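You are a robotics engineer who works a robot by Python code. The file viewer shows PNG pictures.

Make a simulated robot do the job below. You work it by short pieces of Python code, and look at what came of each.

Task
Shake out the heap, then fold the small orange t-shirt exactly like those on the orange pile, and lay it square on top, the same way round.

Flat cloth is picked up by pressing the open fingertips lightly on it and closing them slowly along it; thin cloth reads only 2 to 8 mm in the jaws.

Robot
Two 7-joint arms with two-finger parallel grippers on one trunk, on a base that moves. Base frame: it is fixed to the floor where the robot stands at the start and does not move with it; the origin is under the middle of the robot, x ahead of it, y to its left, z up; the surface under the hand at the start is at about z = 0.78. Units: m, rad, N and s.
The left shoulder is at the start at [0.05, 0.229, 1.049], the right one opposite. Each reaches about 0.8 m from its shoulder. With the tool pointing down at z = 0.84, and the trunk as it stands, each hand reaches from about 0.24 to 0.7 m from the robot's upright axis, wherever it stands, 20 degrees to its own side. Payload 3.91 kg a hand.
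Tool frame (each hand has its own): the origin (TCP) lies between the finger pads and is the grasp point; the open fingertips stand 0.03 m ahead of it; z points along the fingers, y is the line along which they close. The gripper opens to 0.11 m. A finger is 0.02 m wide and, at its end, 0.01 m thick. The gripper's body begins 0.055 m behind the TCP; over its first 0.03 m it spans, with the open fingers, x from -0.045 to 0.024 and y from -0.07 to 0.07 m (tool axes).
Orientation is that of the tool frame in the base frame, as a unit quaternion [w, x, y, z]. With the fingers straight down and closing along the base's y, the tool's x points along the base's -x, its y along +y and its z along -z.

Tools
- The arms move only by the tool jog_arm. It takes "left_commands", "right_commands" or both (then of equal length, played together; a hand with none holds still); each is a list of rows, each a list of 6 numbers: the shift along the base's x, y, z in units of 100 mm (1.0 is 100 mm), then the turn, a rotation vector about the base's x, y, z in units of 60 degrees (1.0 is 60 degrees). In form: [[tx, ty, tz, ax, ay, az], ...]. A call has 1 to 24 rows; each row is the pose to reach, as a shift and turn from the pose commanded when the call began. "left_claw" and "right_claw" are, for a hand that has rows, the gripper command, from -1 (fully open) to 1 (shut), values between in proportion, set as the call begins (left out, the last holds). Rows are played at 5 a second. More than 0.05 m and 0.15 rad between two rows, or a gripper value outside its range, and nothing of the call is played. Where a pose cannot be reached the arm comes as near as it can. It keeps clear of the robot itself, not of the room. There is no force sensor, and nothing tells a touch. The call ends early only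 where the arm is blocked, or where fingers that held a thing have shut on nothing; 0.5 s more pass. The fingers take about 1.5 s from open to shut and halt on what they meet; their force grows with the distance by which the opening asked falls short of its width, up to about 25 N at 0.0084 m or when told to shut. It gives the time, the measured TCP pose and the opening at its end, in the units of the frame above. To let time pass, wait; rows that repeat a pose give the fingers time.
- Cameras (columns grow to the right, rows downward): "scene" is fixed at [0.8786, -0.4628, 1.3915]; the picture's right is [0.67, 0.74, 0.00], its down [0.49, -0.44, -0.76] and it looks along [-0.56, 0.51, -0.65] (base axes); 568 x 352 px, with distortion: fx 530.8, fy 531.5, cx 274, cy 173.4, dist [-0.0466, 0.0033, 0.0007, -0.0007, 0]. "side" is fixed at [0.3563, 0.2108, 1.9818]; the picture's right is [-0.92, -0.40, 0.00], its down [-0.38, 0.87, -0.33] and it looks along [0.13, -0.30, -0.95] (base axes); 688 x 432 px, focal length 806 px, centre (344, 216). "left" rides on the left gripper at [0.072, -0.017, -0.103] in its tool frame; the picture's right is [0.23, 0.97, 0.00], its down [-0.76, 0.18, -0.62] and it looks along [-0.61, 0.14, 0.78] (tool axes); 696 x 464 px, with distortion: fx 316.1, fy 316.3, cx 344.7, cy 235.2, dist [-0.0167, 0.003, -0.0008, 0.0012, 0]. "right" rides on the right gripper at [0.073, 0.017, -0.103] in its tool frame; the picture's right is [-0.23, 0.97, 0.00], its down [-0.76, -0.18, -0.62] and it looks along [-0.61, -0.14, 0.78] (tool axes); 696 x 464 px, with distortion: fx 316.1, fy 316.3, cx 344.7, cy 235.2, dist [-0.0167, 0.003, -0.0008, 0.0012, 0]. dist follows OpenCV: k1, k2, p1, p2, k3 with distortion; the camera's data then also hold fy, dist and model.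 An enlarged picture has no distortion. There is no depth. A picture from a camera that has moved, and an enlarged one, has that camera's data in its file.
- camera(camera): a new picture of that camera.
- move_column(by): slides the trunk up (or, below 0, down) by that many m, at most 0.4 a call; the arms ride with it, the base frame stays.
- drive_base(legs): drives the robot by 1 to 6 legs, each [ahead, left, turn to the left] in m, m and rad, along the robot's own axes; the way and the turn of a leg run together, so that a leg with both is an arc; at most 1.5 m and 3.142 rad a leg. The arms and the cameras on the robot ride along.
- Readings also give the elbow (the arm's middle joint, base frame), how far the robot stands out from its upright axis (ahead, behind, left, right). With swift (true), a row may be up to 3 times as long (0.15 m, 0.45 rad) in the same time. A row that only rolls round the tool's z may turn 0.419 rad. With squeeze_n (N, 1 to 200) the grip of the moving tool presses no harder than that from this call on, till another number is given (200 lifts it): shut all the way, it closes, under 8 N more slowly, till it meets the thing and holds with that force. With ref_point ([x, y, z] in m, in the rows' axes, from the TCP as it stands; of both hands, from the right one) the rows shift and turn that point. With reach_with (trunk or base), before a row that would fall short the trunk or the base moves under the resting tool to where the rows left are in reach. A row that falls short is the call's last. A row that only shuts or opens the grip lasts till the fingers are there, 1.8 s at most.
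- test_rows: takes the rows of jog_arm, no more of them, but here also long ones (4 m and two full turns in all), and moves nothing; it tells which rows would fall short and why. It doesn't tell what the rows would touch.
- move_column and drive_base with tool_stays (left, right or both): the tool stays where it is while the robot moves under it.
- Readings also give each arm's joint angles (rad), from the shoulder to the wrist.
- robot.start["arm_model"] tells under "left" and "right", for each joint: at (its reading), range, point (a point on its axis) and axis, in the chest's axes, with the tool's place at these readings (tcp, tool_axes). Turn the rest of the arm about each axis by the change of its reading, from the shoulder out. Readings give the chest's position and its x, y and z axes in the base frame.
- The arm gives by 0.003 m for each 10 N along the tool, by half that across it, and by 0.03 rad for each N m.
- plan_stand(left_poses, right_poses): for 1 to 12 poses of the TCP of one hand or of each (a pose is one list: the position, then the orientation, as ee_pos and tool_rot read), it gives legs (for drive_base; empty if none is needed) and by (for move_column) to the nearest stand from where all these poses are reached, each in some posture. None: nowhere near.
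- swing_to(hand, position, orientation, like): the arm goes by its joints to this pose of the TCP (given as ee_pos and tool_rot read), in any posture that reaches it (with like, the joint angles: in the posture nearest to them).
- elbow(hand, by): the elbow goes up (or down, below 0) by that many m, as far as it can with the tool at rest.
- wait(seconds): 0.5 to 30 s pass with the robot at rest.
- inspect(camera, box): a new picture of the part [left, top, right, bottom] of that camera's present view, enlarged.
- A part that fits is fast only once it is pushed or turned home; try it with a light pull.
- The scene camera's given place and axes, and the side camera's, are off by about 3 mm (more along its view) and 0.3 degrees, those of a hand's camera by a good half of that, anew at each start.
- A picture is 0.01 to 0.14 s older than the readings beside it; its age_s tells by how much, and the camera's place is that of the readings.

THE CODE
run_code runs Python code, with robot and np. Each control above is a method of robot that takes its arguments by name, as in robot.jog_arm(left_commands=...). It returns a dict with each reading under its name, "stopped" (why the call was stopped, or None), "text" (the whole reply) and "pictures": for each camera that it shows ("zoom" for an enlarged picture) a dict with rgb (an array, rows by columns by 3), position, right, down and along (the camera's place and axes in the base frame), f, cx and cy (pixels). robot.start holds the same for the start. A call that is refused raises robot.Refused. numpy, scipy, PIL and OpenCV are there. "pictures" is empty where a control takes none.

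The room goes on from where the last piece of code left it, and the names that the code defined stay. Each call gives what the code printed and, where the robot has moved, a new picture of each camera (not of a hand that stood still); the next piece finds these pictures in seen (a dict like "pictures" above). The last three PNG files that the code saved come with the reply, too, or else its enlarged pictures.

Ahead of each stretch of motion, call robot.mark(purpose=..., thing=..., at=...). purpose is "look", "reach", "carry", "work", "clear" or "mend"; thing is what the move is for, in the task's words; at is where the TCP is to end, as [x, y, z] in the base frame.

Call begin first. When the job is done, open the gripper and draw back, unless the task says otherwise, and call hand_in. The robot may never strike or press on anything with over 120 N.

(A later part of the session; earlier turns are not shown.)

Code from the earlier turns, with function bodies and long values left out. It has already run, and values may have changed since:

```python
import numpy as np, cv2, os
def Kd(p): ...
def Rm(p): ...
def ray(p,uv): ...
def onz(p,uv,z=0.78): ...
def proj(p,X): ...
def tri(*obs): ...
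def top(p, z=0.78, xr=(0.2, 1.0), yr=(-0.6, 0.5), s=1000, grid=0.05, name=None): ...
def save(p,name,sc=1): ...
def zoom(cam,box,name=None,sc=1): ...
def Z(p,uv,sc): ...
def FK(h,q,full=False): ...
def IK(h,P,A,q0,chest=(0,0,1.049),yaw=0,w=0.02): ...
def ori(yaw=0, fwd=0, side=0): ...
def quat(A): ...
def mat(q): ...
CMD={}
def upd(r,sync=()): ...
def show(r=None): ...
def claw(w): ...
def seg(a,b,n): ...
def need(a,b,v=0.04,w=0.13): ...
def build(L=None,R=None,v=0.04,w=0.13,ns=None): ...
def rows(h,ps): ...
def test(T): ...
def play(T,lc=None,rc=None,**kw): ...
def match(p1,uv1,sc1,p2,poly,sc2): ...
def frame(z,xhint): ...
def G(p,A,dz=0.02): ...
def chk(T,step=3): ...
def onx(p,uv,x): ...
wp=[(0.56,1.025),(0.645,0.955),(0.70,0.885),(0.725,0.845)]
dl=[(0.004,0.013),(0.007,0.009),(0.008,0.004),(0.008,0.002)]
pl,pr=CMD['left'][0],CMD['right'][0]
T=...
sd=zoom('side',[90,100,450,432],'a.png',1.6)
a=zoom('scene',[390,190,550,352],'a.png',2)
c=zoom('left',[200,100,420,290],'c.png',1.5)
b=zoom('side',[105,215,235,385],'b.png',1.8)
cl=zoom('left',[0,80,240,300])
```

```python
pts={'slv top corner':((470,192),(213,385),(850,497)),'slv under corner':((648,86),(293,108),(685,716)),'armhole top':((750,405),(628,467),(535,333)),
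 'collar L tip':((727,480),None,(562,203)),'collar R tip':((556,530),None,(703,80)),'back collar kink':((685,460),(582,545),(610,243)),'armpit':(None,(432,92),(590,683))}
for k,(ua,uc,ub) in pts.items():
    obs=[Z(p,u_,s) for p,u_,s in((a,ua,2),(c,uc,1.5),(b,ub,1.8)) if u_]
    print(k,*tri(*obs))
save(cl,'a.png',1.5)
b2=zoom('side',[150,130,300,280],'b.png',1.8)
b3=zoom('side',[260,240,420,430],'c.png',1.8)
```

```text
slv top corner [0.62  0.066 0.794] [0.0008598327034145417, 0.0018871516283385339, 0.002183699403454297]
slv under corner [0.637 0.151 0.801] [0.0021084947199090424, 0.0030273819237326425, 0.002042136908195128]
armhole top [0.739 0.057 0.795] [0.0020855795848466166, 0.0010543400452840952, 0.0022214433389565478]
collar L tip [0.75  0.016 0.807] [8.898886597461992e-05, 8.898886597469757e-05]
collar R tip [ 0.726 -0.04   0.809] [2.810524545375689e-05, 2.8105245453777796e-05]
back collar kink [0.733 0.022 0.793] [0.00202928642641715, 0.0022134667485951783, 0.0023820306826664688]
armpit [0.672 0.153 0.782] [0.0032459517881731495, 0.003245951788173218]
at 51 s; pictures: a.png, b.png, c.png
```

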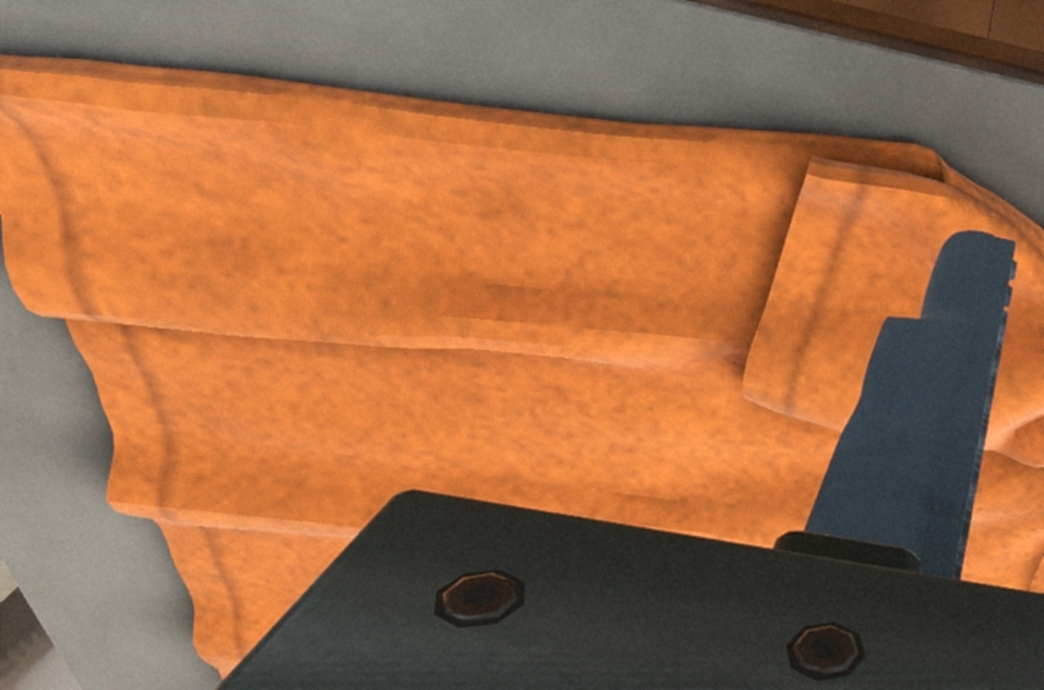

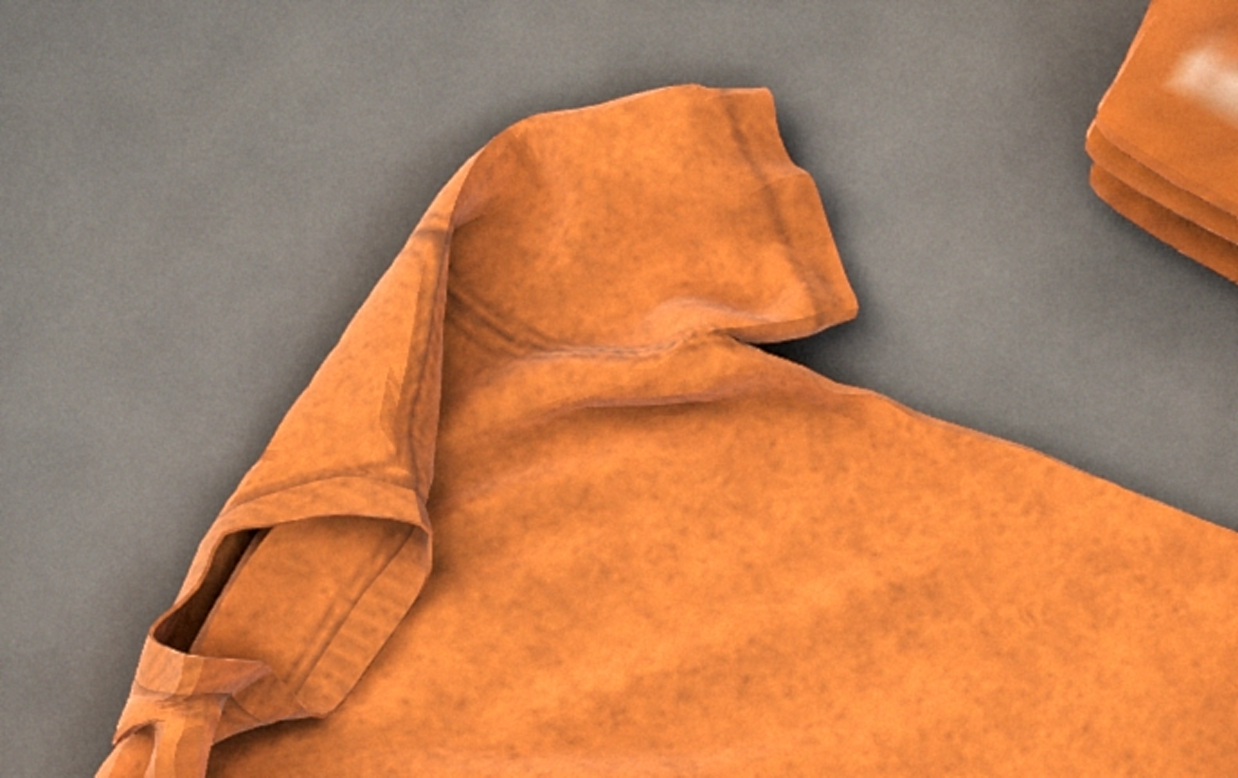

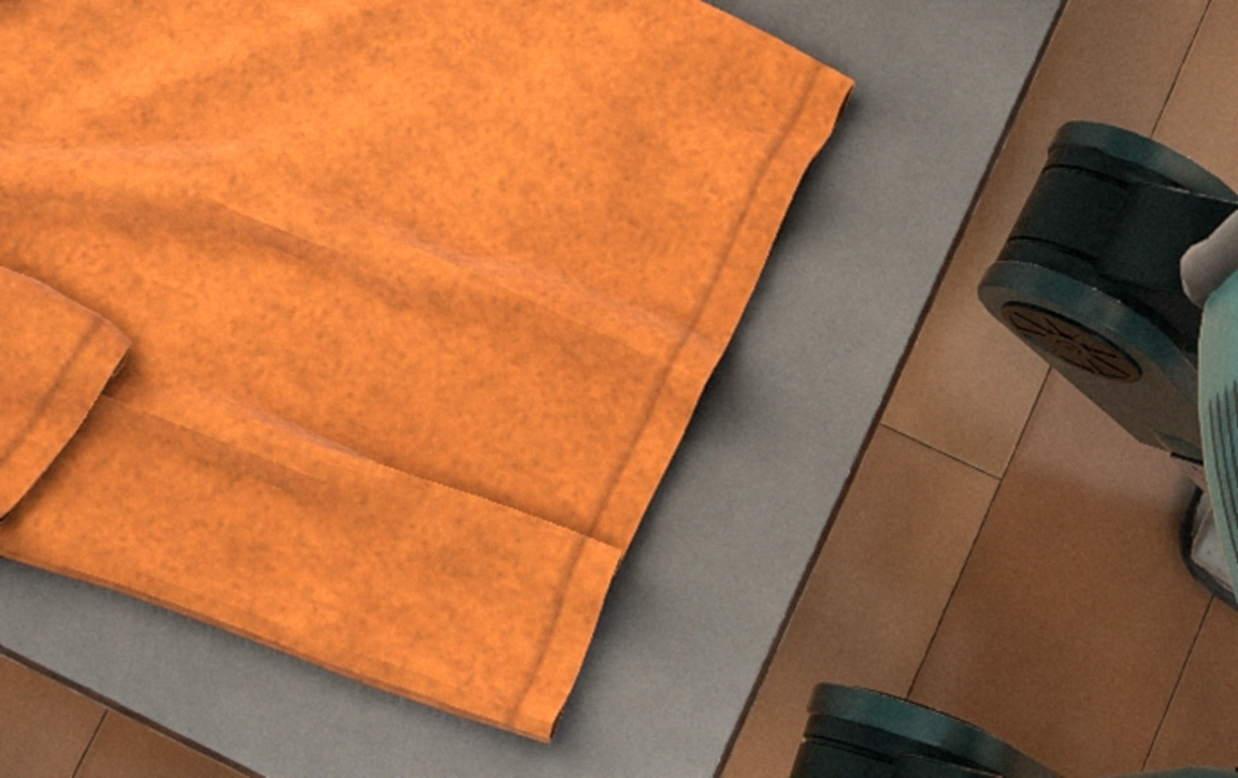

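```python
robot.mark(purpose='reach',thing='hem corners of the small orange t-shirt',at=[0.442,-0.134,0.815])
T=build(L=[((0.50,0.14,0.93),ori(-20,0)),((0.445,0.128,0.86),ori(0,0))],R=[((0.50,-0.16,0.94),ori(-20,0)),((0.44,-0.133,0.86),ori(0,0))],v=0.04,w=0.145); test(T); chk(T,20)
r=play(T,lc=claw(0.04),rc=claw(0.04))
def foot(p,P,A,w,z=0.783,im=None,col=(0,255,0)):
    im=p['rgb'].copy() if im is None else im
    for s in(-1,1):
        cc=np.array(P,float)+A[:,2]*0.03
        pts=np.array([cc+A[:,1]*s*a_+A[:,0]*b_ for a_,b_ in((w/2,-0.01),(w/2,0.01),(w/2+0.01,0.01),(w/2+0.01,-0.01))])
        if z is not None: pts[:,2]=z
        cv2.polylines(im,[proj(p,pts).round().astype(np.int32)],True,col,1)
    return im
c=zoom('left',[170,0,530,240]); d=zoom('right',[170,0,530,240])
save(foot(c,(0.445,0.128,0.813),ori(),0.04),'a.png',1.3); save(foot(d,(0.44,-0.133,0.813),ori(),0.04),'b.png',1.3)
```

```text
12 rows: every row is in reach
l 0 [0.678 0.184 0.957] [ 1.822  0.713 -1.659  1.354  1.689 -1.627 -0.797] 0.0 0.0 elb [0.413 0.346 1.108]
l 11 [0.445 0.128 0.86 ] [ 1.787  1.015 -1.801  2.343  1.621 -1.46   1.312] 0.0 0.0 elb [0.35  0.411 1.082]
r 0 [ 0.678 -0.258  0.958] [ 1.943  0.558 -1.854  1.346 -1.297  1.505 -0.962] 0.0 0.0 elb [ 0.429 -0.448  1.142]
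r 11 [ 0.44  -0.133  0.86 ] [ 1.822  0.483 -1.807  2.19  -1.455  1.348 -1.474] 0.0 0.0 elb [ 0.448 -0.427  1.114]
t 54.4 stopped None base [0.1226, -0.0725, 0.0] chest [0.1226, -0.0709, 1.0482] out [0.39, 0.3, 0.54, 0.42]
  left [0.445 0.128 0.86 ] z [ 0.     0.002 -1.   ] y [0.    1.    0.002] open 0.0401 q [ 1.792  1.009 -1.805  2.34   1.623 -1.457  1.312] elb [0.35  0.411 1.084]
  right [ 0.44  -0.133  0.86 ] z [-0.    -0.004 -1.   ] y [ 0.002  1.    -0.004] open 0.0396 q [ 1.829  0.48  -1.815  2.189 -1.45   1.344 -1.471] elb [ 0.449 -0.425  1.116]
at 54 s; pictures: scene, right, left, side, a.png, b.png
```

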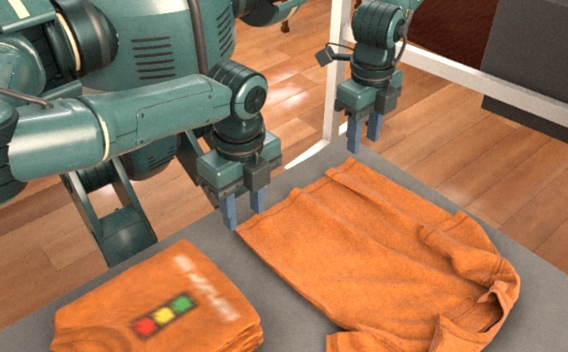

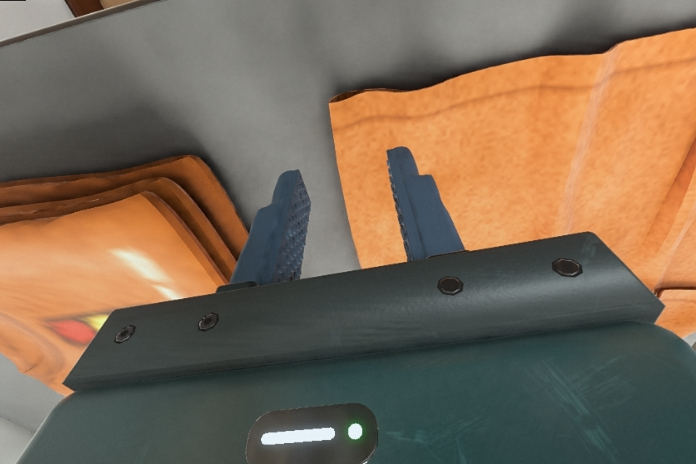

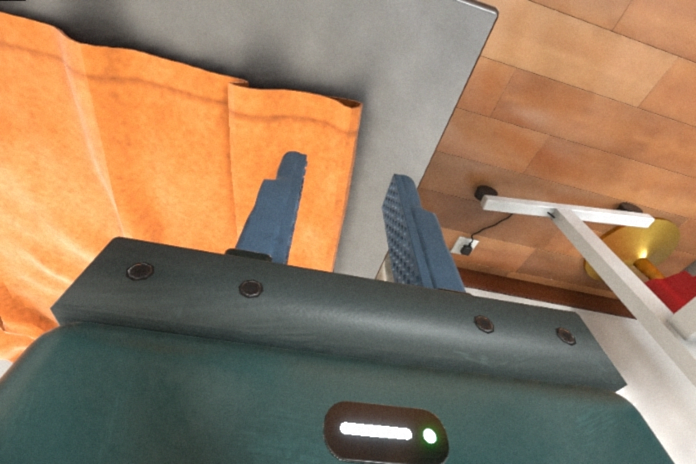

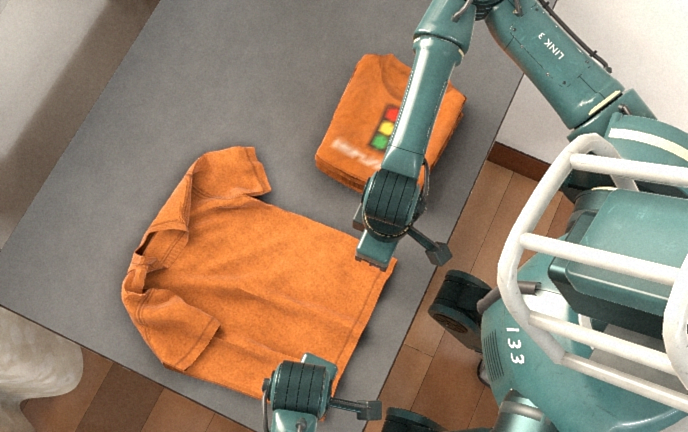

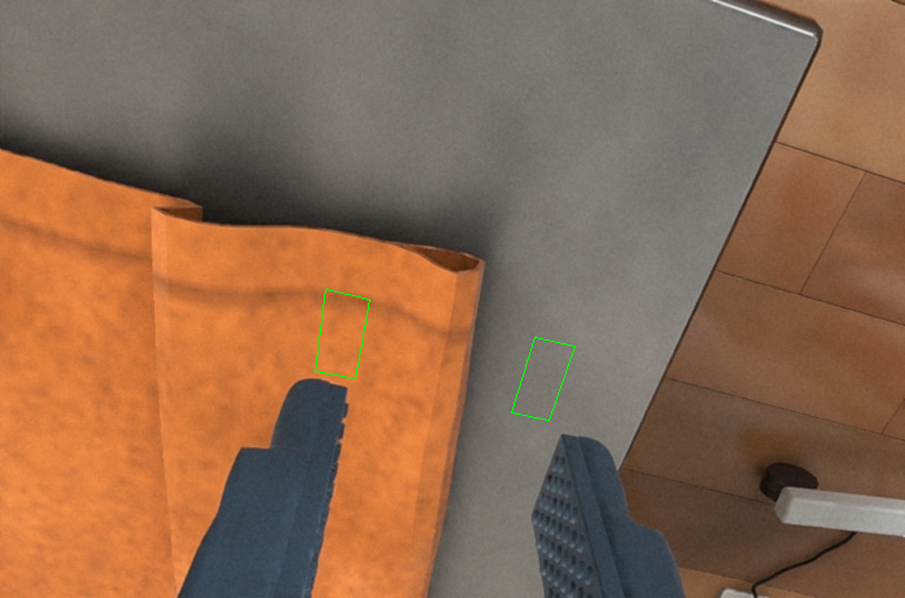

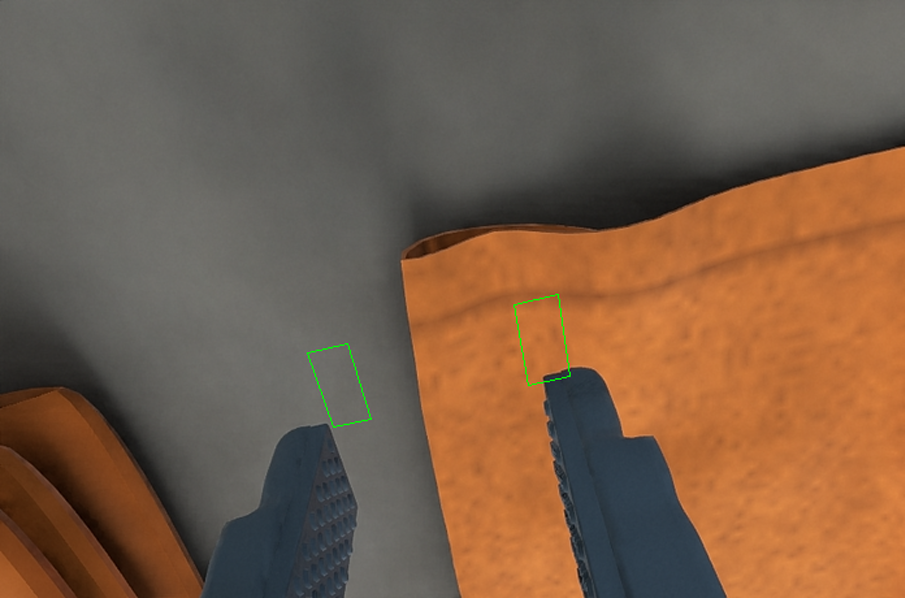

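```python
r=play(build(L=[((0.444,0.129,0.825),None),((0.444,0.129,0.8125),None)],R=[((0.439,-0.133,0.825),None),((0.439,-0.133,0.8125),None)],v=[0.036,0.013]))
r=play(build(L=[CMD['left']],R=[CMD['right']]),lc=1,rc=1)
c=zoom('left',[170,0,530,240],'a.png',1.3); d=zoom('right',[170,0,530,240],'b.png',1.3)
T=build(L=[((0.435,0.133,0.825),ori(0,-3,-4)),((0.395,0.130,0.822),ori(0,-8,-8))],R=[((0.431,-0.143,0.825),ori(0,-3,4)),((0.391,-0.151,0.822),ori(0,-8,8))],v=0.015); test(T); chk(T,20)
```

```text
t 55.2 stopped None base [0.1226, -0.0725, 0.0] chest [0.1224, -0.071, 1.0495] out [0.39, 0.3, 0.54, 0.41]
  left [0.444 0.129 0.812] z [-0.002  0.    -1.   ] y [ 0.002  1.    -0.   ] open 0.0401 q [ 1.695  0.997 -1.897  2.328  1.468 -1.363  1.328] elb [0.356 0.408 1.066]
  right [ 0.44  -0.132  0.815] z [ 0.     0.002 -1.   ] y [0.004 1.    0.002] open 0.0396 q [ 1.737  0.461 -1.895  2.178 -1.59   1.281 -1.44 ] elb [ 0.456 -0.42   1.09 ]
t 56.1 stopped None base [0.1226, -0.0725, 0.0] chest [0.1225, -0.0708, 1.0493] out [0.39, 0.3, 0.54, 0.42]
  left [0.444 0.129 0.812] z [-0.002  0.    -1.   ] y [ 0.002  1.    -0.   ] open 0.0022 q [ 1.695  0.997 -1.897  2.33   1.468 -1.365  1.328] elb [0.356 0.409 1.066]
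  right [ 0.439 -0.132  0.815] z [ 0.004  0.008 -1.   ] y [0.004 1.    0.008] open 0.0024 q [ 1.737  0.466 -1.894  2.183 -1.595  1.276 -1.436] elb [ 0.456 -0.422  1.09 ]
5 rows: every row is in reach
l 0 [0.44  0.131 0.819] [ 1.704  1.038 -1.882  2.337  1.518 -1.356  1.289] 0.0 0.0 elb [0.346 0.416 1.066]
l 4 [0.395 0.13  0.822] [ 1.687  1.15  -1.875  2.422  1.632 -1.315  1.238] 0.0 0.0 elb [0.316 0.433 1.06 ]
r 0 [ 0.435 -0.138  0.819] [ 1.735  0.508 -1.882  2.202 -1.566  1.263 -1.475] 0.0 0.0 elb [ 0.45  -0.434  1.089]
r 4 [ 0.391 -0.151  0.822] [ 1.701  0.64  -1.863  2.333 -1.512  1.191 -1.495] 0.0 0.0 elb [ 0.431 -0.47   1.077]
at 56 s; pictures: scene, right, left, side, a.png, b.png
```

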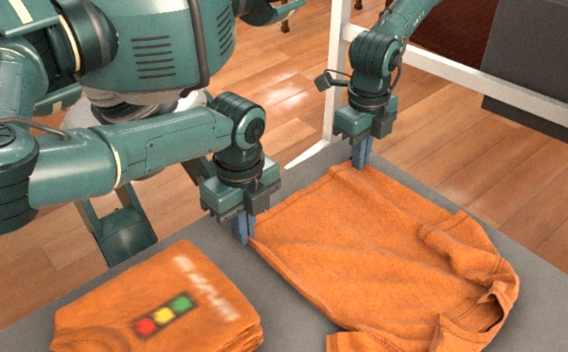

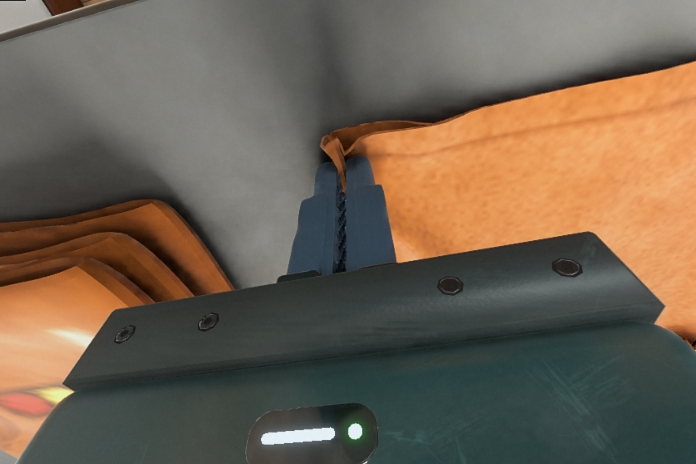

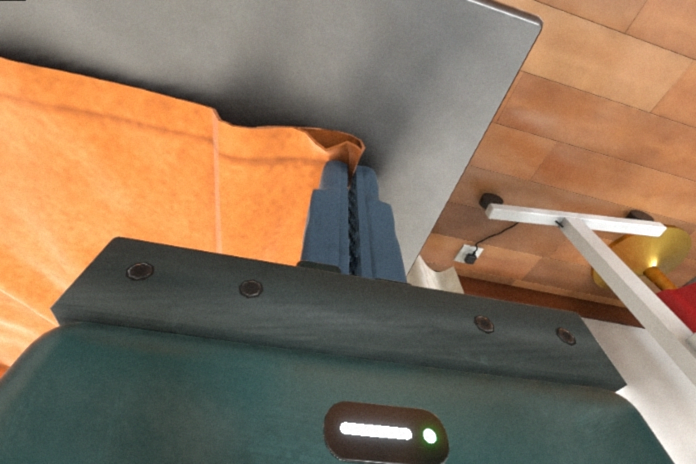

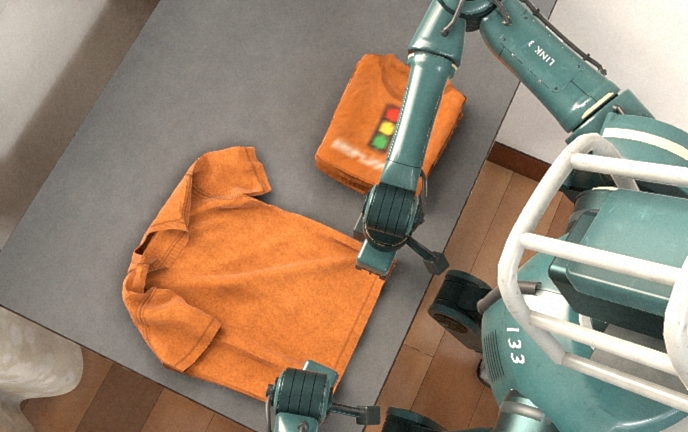

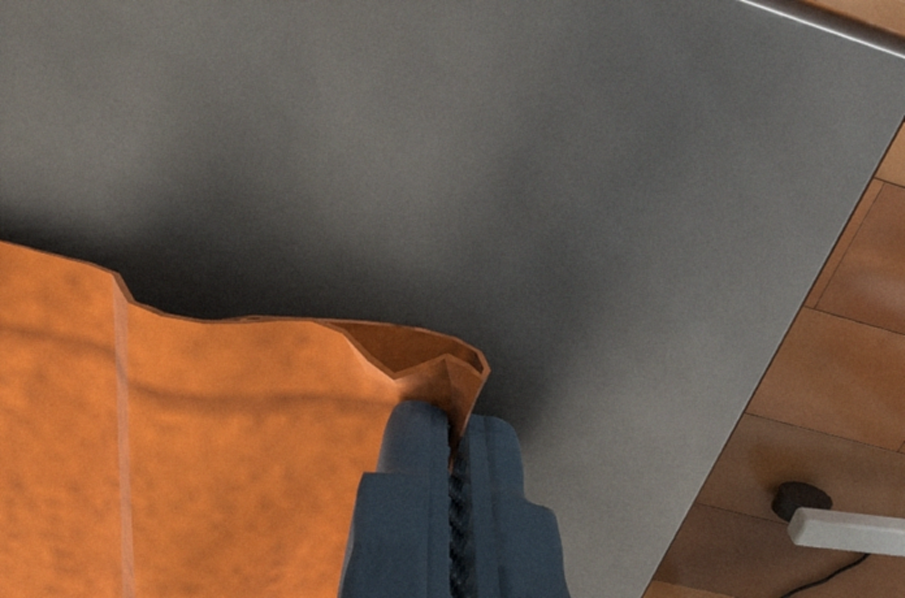

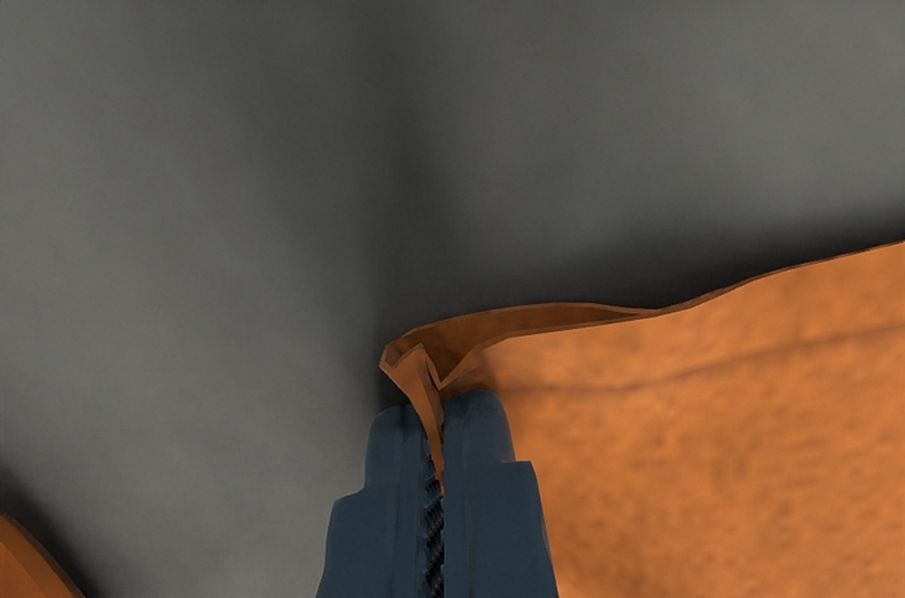

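```python
robot.mark(purpose='work',thing='smooth the small orange t-shirt',at=[0.391,-0.151,0.822])
r=play(T)
c=zoom('left',[0,0,530,300],'a.png',1.3); d=zoom('right',[170,0,696,300],'b.png',1.3)
sd=zoom('side',[90,100,450,432])
top(sd,xr=(0.32,0.86),yr=(-0.32,0.24),s=1800,name='c.png');
```

```text
t 57.5 stopped None base [0.1226, -0.0725, 0.0] chest [0.1228, -0.0709, 1.0467] out [0.37, 0.3, 0.56, 0.46]
  left [0.396 0.13  0.823] z [-0.135 -0.137 -0.981] y [-0.009  0.99  -0.137] open 0.0022 q [ 1.681  1.148 -1.855  2.423  1.639 -1.326  1.237] elb [0.316 0.433 1.057]
  right [ 0.392 -0.15   0.822] z [-0.139  0.136 -0.981] y [0.012 0.991 0.135] open 0.0024 q [ 1.719  0.637 -1.871  2.334 -1.497  1.185 -1.494] elb [ 0.432 -0.468  1.079]
at 58 s; pictures: scene, right, left, side, a.png, b.png, c.png
```

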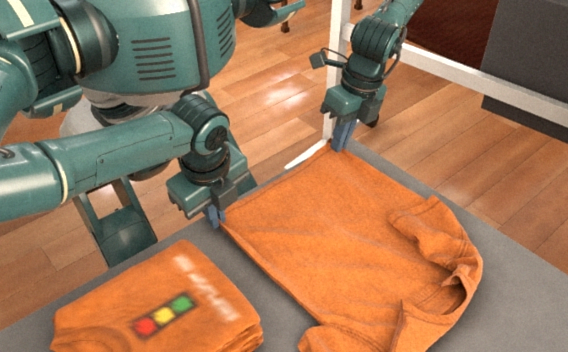

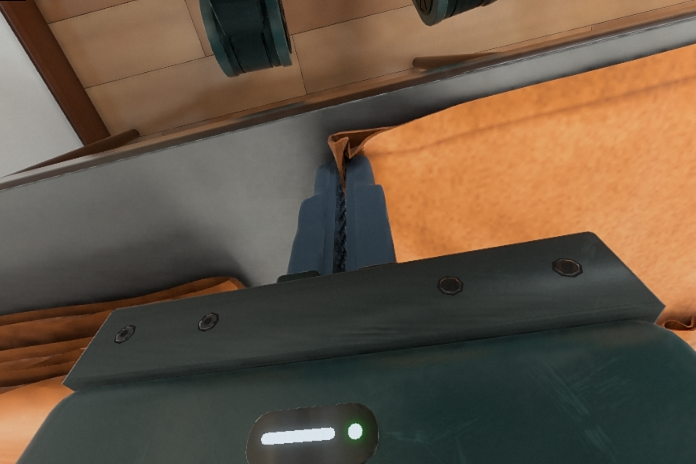

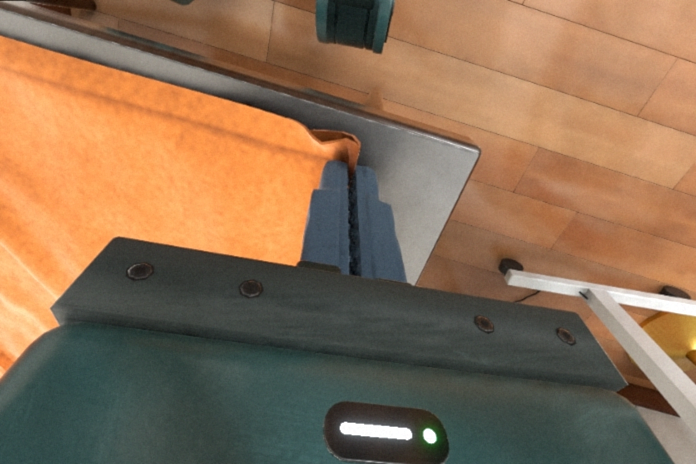

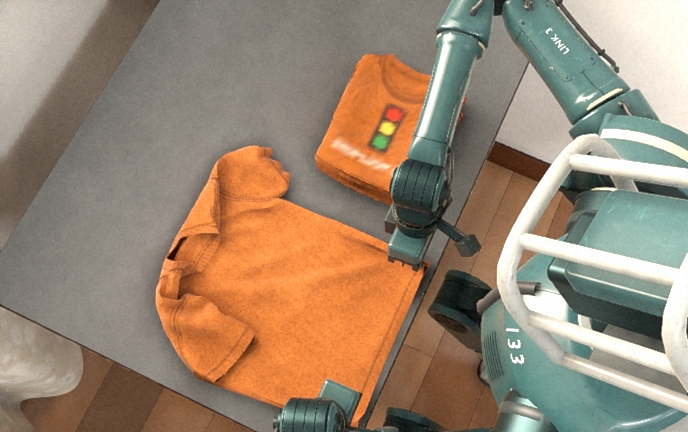

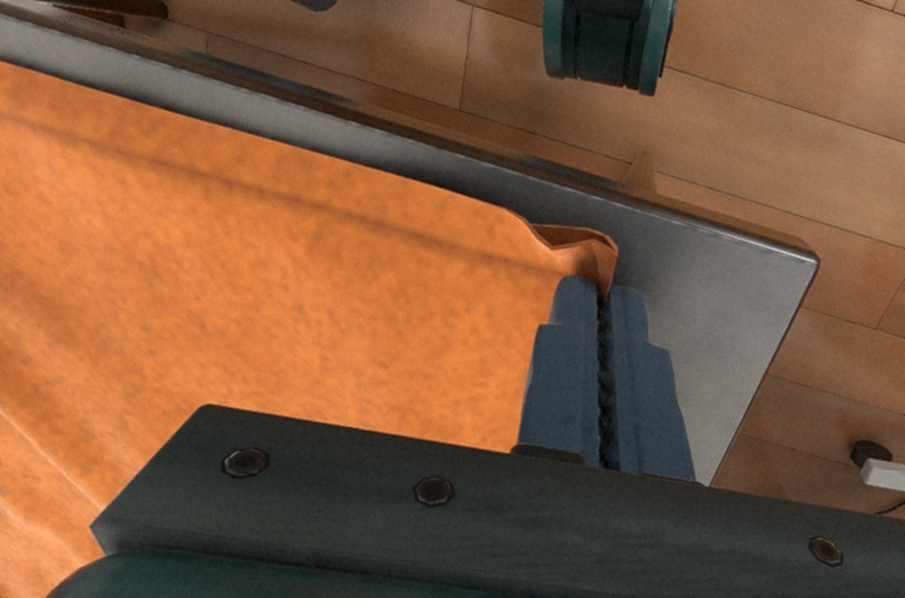

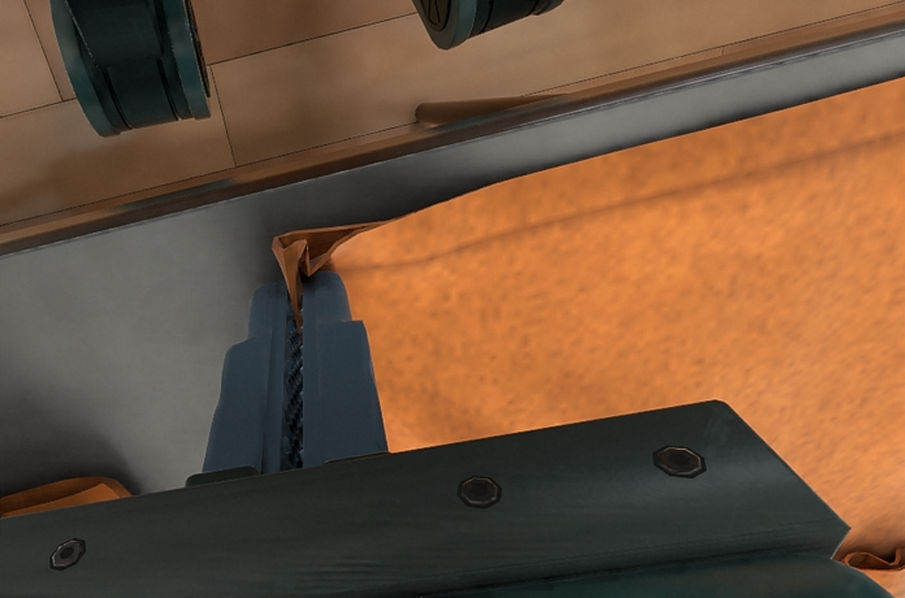

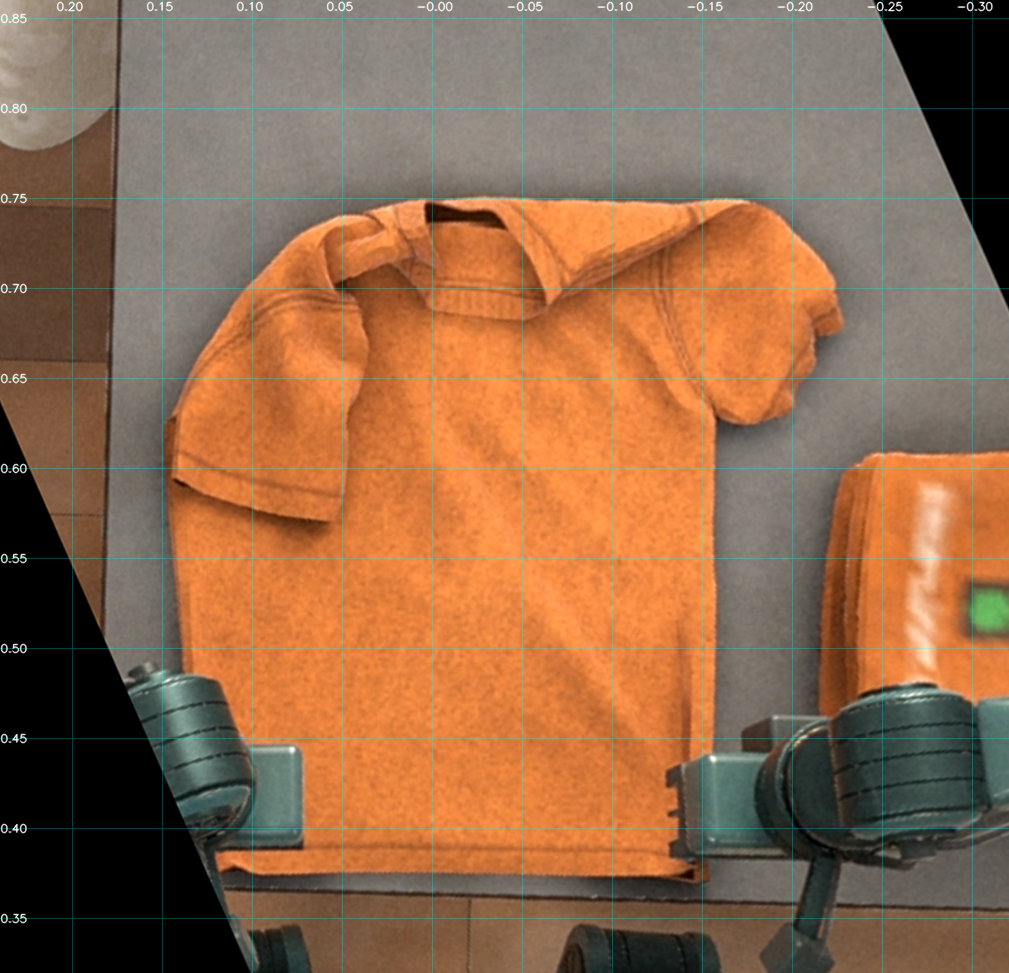

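```python
robot.mark(purpose='clear',thing='hem of the small orange t-shirt',at=[0.391,-0.151,0.86])
pl,pr=CMD['left'][0],CMD['right'][0]
r=play(build(L=[(pl,None)],R=[(pr,None)]),lc=claw(0.04),rc=claw(0.04))
robot.mark(purpose='mend',thing='left sleeve and collar, folded over on the back',at=[0.588,0.056,0.86])
T=build(L=[(pl+[0,0.006,0.045],None),((0.50,0.09,0.89),ori(0)),((0.588,0.056,0.865),ori(0))],R=[(pr+[0,-0.006,0.045],None),((0.52,-0.15,0.91),ori(-5)),((0.665,-0.135,0.90),ori(-12))],v=[0.03,0.045,0.04]); test(T)
r=play(T)
c=zoom('left',[170,0,530,240]); d=zoom('right',[250,0,690,290],'b.png',1.5)
save(foot(c,(0.588,0.056,0.818),ori(),0.04,z=0.788),'a.png',1.3)
sd=zoom('side',[90,100,450,432])
top(sd,xr=(0.32,0.86),yr=(-0.32,0.24),s=1800,name='c.png');
```

```text
t 58.6 stopped None base [0.1226, -0.0725, 0.0] chest [0.1228, -0.0709, 1.0467] out [0.37, 0.3, 0.56, 0.46]
  left [0.396 0.13  0.822] z [-0.137 -0.137 -0.981] y [-0.01   0.99  -0.137] open 0.0403 q [ 1.681  1.148 -1.855  2.421  1.639 -1.326  1.237] elb [0.316 0.433 1.057]
  right [ 0.392 -0.15   0.822] z [-0.139  0.136 -0.981] y [0.012 0.991 0.135] open 0.0403 q [ 1.717  0.637 -1.871  2.332 -1.497  1.187 -1.494] elb [ 0.432 -0.468  1.079]
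10 rows: every row is in reach
t 61.1 stopped None base [0.1226, -0.0725, 0.0] chest [0.1225, -0.0709, 1.0481] out [0.59, 0.3, 0.45, 0.36]
  left [0.588 0.056 0.865] z [-0.006  0.002 -1.   ] y [0.002 1.    0.002] open 0.0403 q [ 1.747  0.583 -1.78   1.714  1.707 -1.445  1.103] elb [0.438 0.313 1.091]
  right [ 0.665 -0.135  0.9  ] z [-0.002  0.    -1.   ] y [ 0.205  0.979 -0.   ] open 0.0403 q [ 1.775  0.271 -1.772  1.229 -1.335  1.504 -2.004] elb [ 0.472 -0.363  1.106]
at 61 s; pictures: scene, right, left, side, b.png, a.png, c.png
```

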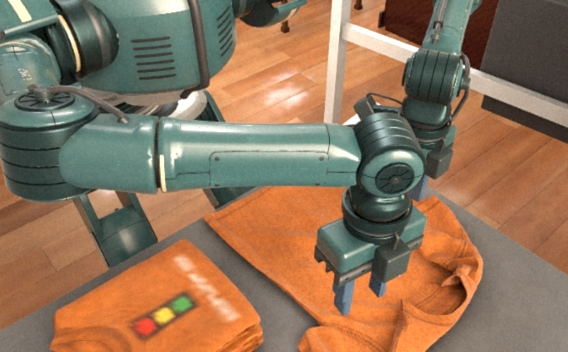

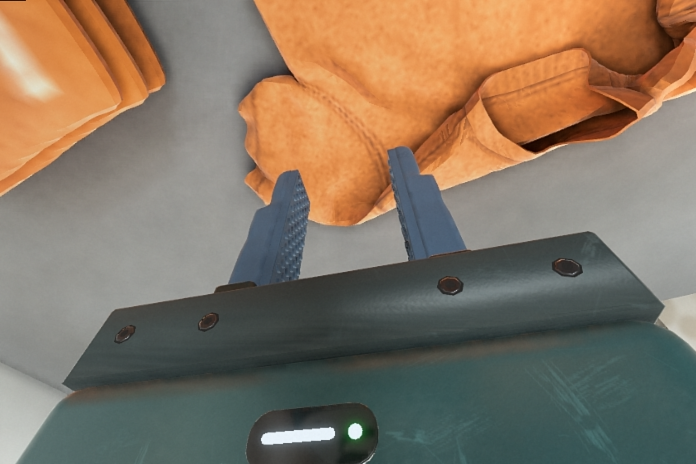

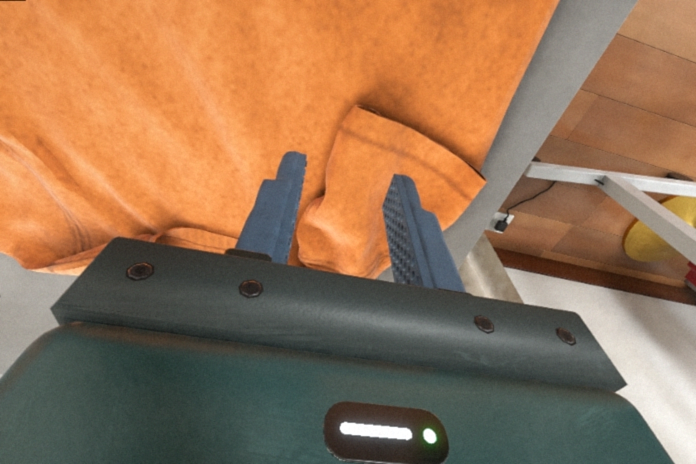

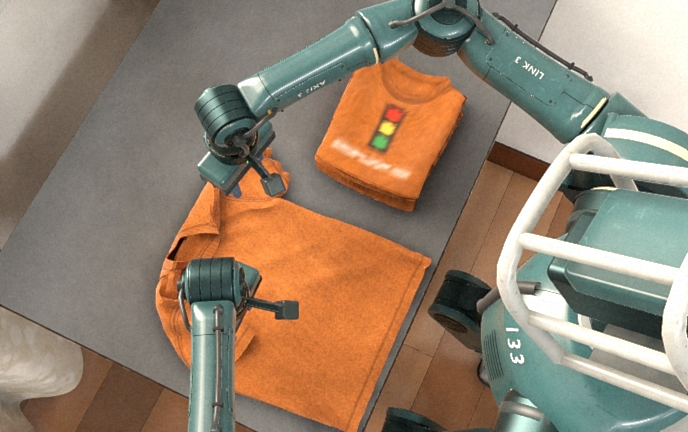

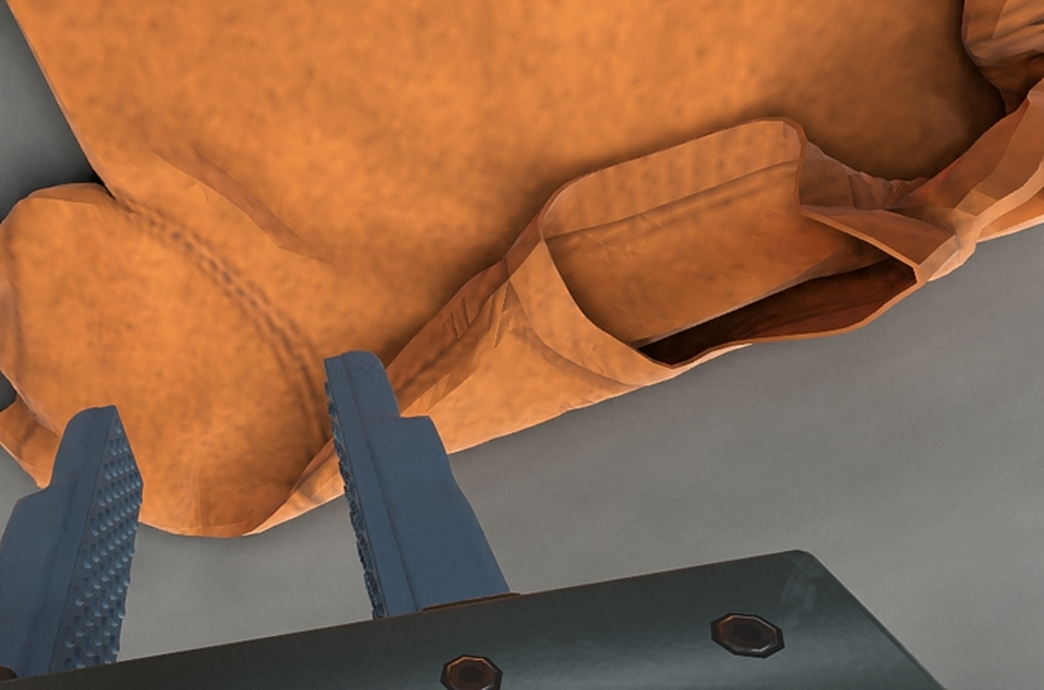

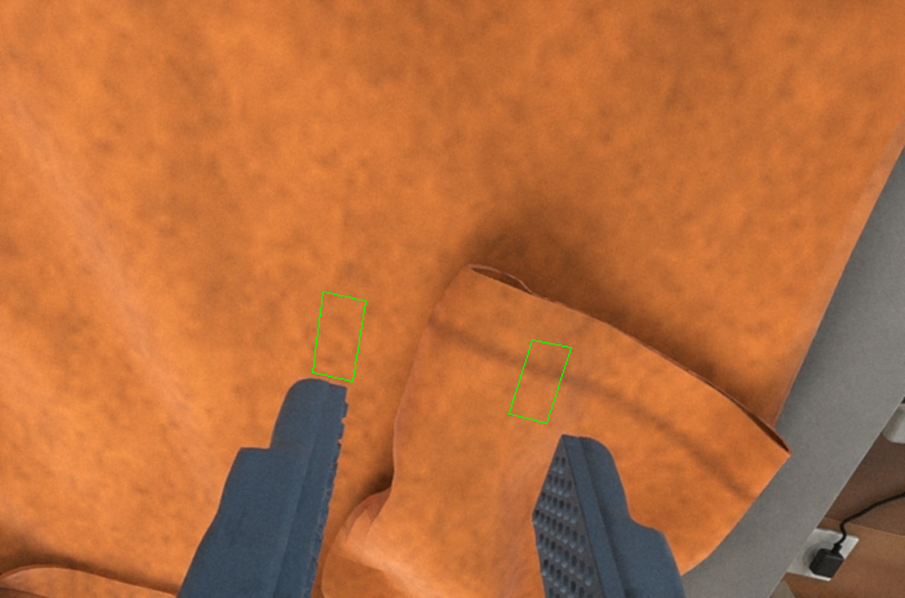

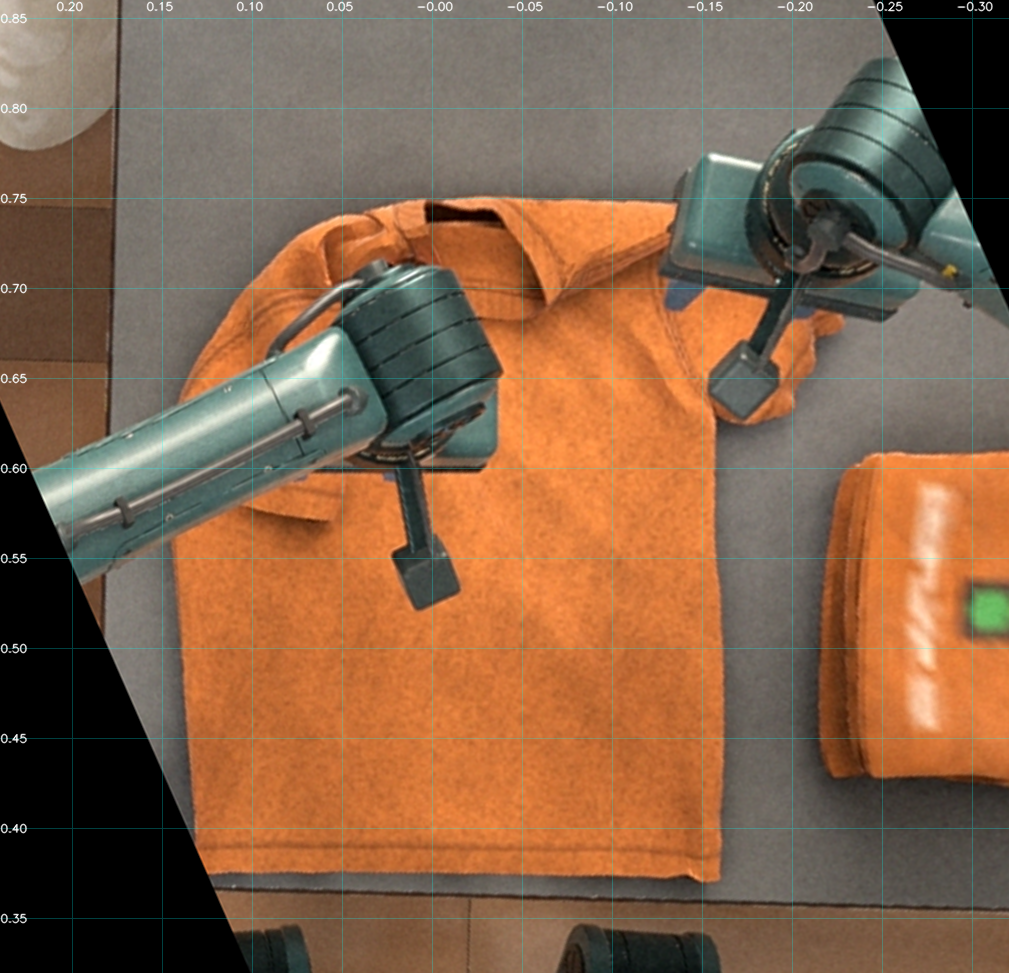

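```python
uvs=proj(sd,[0.572,0.055,0.78])[0]
print('corner',tri(Z(c,(470,266),1.3),(sd,tuple(uvs))) )
print('collar tip',tri(Z(d,(540,232),1.5),(sd,tuple(proj(sd,[0.689,-0.064,0.78])[0]))))
robot.mark(purpose='mend',thing='left sleeve, folded over on the back',at=[0.586,0.06,0.818])
r=play(build(L=[((0.586,0.060,0.83),ori(-3)),((0.586,0.060,0.818),None)],v=[0.036,0.013]))
r=play(build(L=[CMD['left']]),lc=1)
c=zoom('left',[170,0,530,240],'a.png',1.3)
```

```text
corner (array([0.568, 0.057, 0.786]), [0.002793712209164751, 0.002793712209164901])
collar tip (array([ 0.677, -0.055,  0.814]), [0.002486301658250503, 0.0024863016582505433])
t 62.0 stopped None base [0.1226, -0.0725, 0.0] chest [0.1227, -0.0709, 1.0481] out [0.59, 0.3, 0.45, 0.36]
  left [0.587 0.06  0.818] z [-0.004  0.    -1.   ] y [ 0.054  0.999 -0.   ] open 0.0403 q [ 1.66   0.592 -1.815  1.723  1.62  -1.37   1.061] elb [0.44  0.315 1.067]
  right [ 0.665 -0.135  0.9  ] z [ 0.002 -0.    -1.   ] y [0.205 0.979 0.   ] open 0.0403 q [ 1.777  0.274 -1.772  1.236 -1.337  1.501 -2.002] elb [ 0.471 -0.364  1.106]
t 62.9 stopped None base [0.1226, -0.0725, 0.0] chest [0.1227, -0.0709, 1.0481] out [0.59, 0.3, 0.45, 0.36]
  left [0.587 0.06  0.818] z [-0.004  0.    -1.   ] y [ 0.054  0.999 -0.   ] open 0.0029 q [ 1.66   0.592 -1.815  1.723  1.62  -1.37   1.061] elb [0.44  0.315 1.067]
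  right [ 0.665 -0.135  0.9  ] z [ 0.  0. -1.] y [0.205 0.979 0.   ] open 0.0403 q [ 1.777  0.274 -1.772  1.234 -1.337  1.501 -2.002] elb [ 0.471 -0.364  1.106]
at 63 s; pictures: scene, left, side, a.png
```

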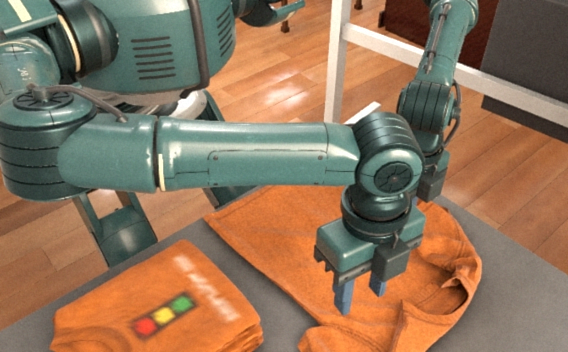

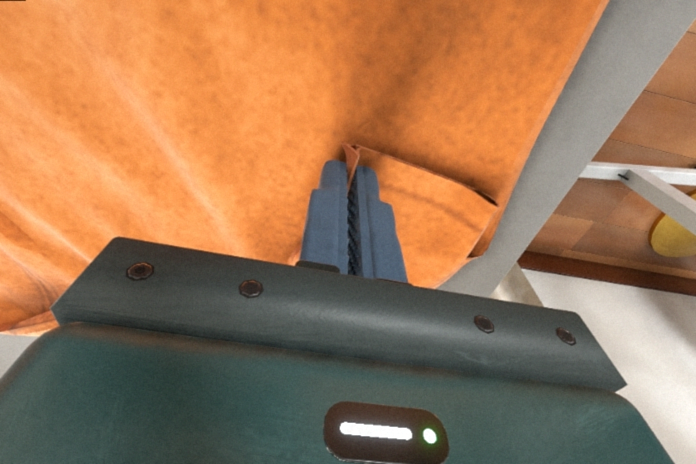

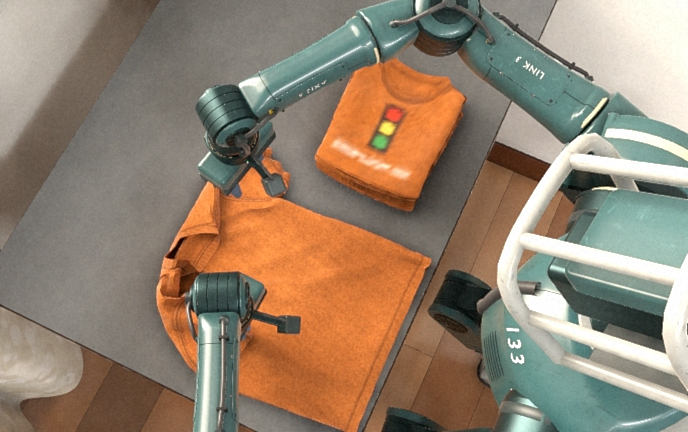

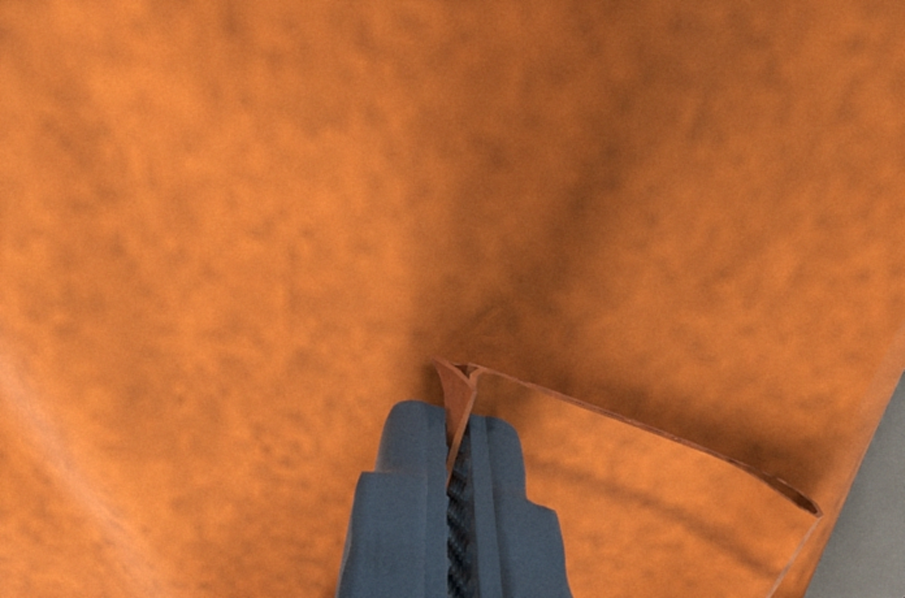

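```python
robot.mark(purpose='mend',thing='left sleeve and collar, folded over on the back',at=[0.705,0.192,0.83])
T=build(L=[((0.605,0.082,0.865),ori(-10)),((0.645,0.13,0.888),ori(-22)),((0.685,0.172,0.865),ori(-33)),((0.705,0.192,0.83),ori(-42,3))],
        R=[((0.667,-0.13,0.90),None),((0.675,-0.11,0.895),ori(-15)),((0.686,-0.08,0.885),ori(-18)),((0.692,-0.062,0.875),ori(-20))],v=0.022); test(T)
r=play(T)
d=zoom('right',[170,0,600,290],'b.png',1.5)
a=zoom('scene',[330,150,568,352],'a.png',2)
sd=zoom('side',[90,100,450,432])
top(sd,xr=(0.5,0.86),yr=(-0.27,0.27),s=2000,name='c.png');
```

```text
13 rows: every row is in reach
t 66.0 stopped None base [0.1226, -0.0725, 0.0] chest [0.1226, -0.0708, 1.0453] out [0.64, 0.3, 0.47, 0.3]
  left [0.706 0.192 0.83 ] z [ 0.051 -0.002 -0.999] y [0.668 0.743 0.032] open 0.0029 q [ 1.649  0.644 -1.799  1.206  1.669 -1.381 -0.185] elb [0.431 0.329 1.061]
  right [ 0.693 -0.061  0.876] z [ 0.  0. -1.] y [0.341 0.94  0.   ] open 0.0403 q [ 1.709 -0.021 -1.792  0.853 -1.319  1.496 -1.944] elb [ 0.48  -0.274  1.083]
at 66 s; pictures: scene, right, left, side, b.png, a.png, c.png
```

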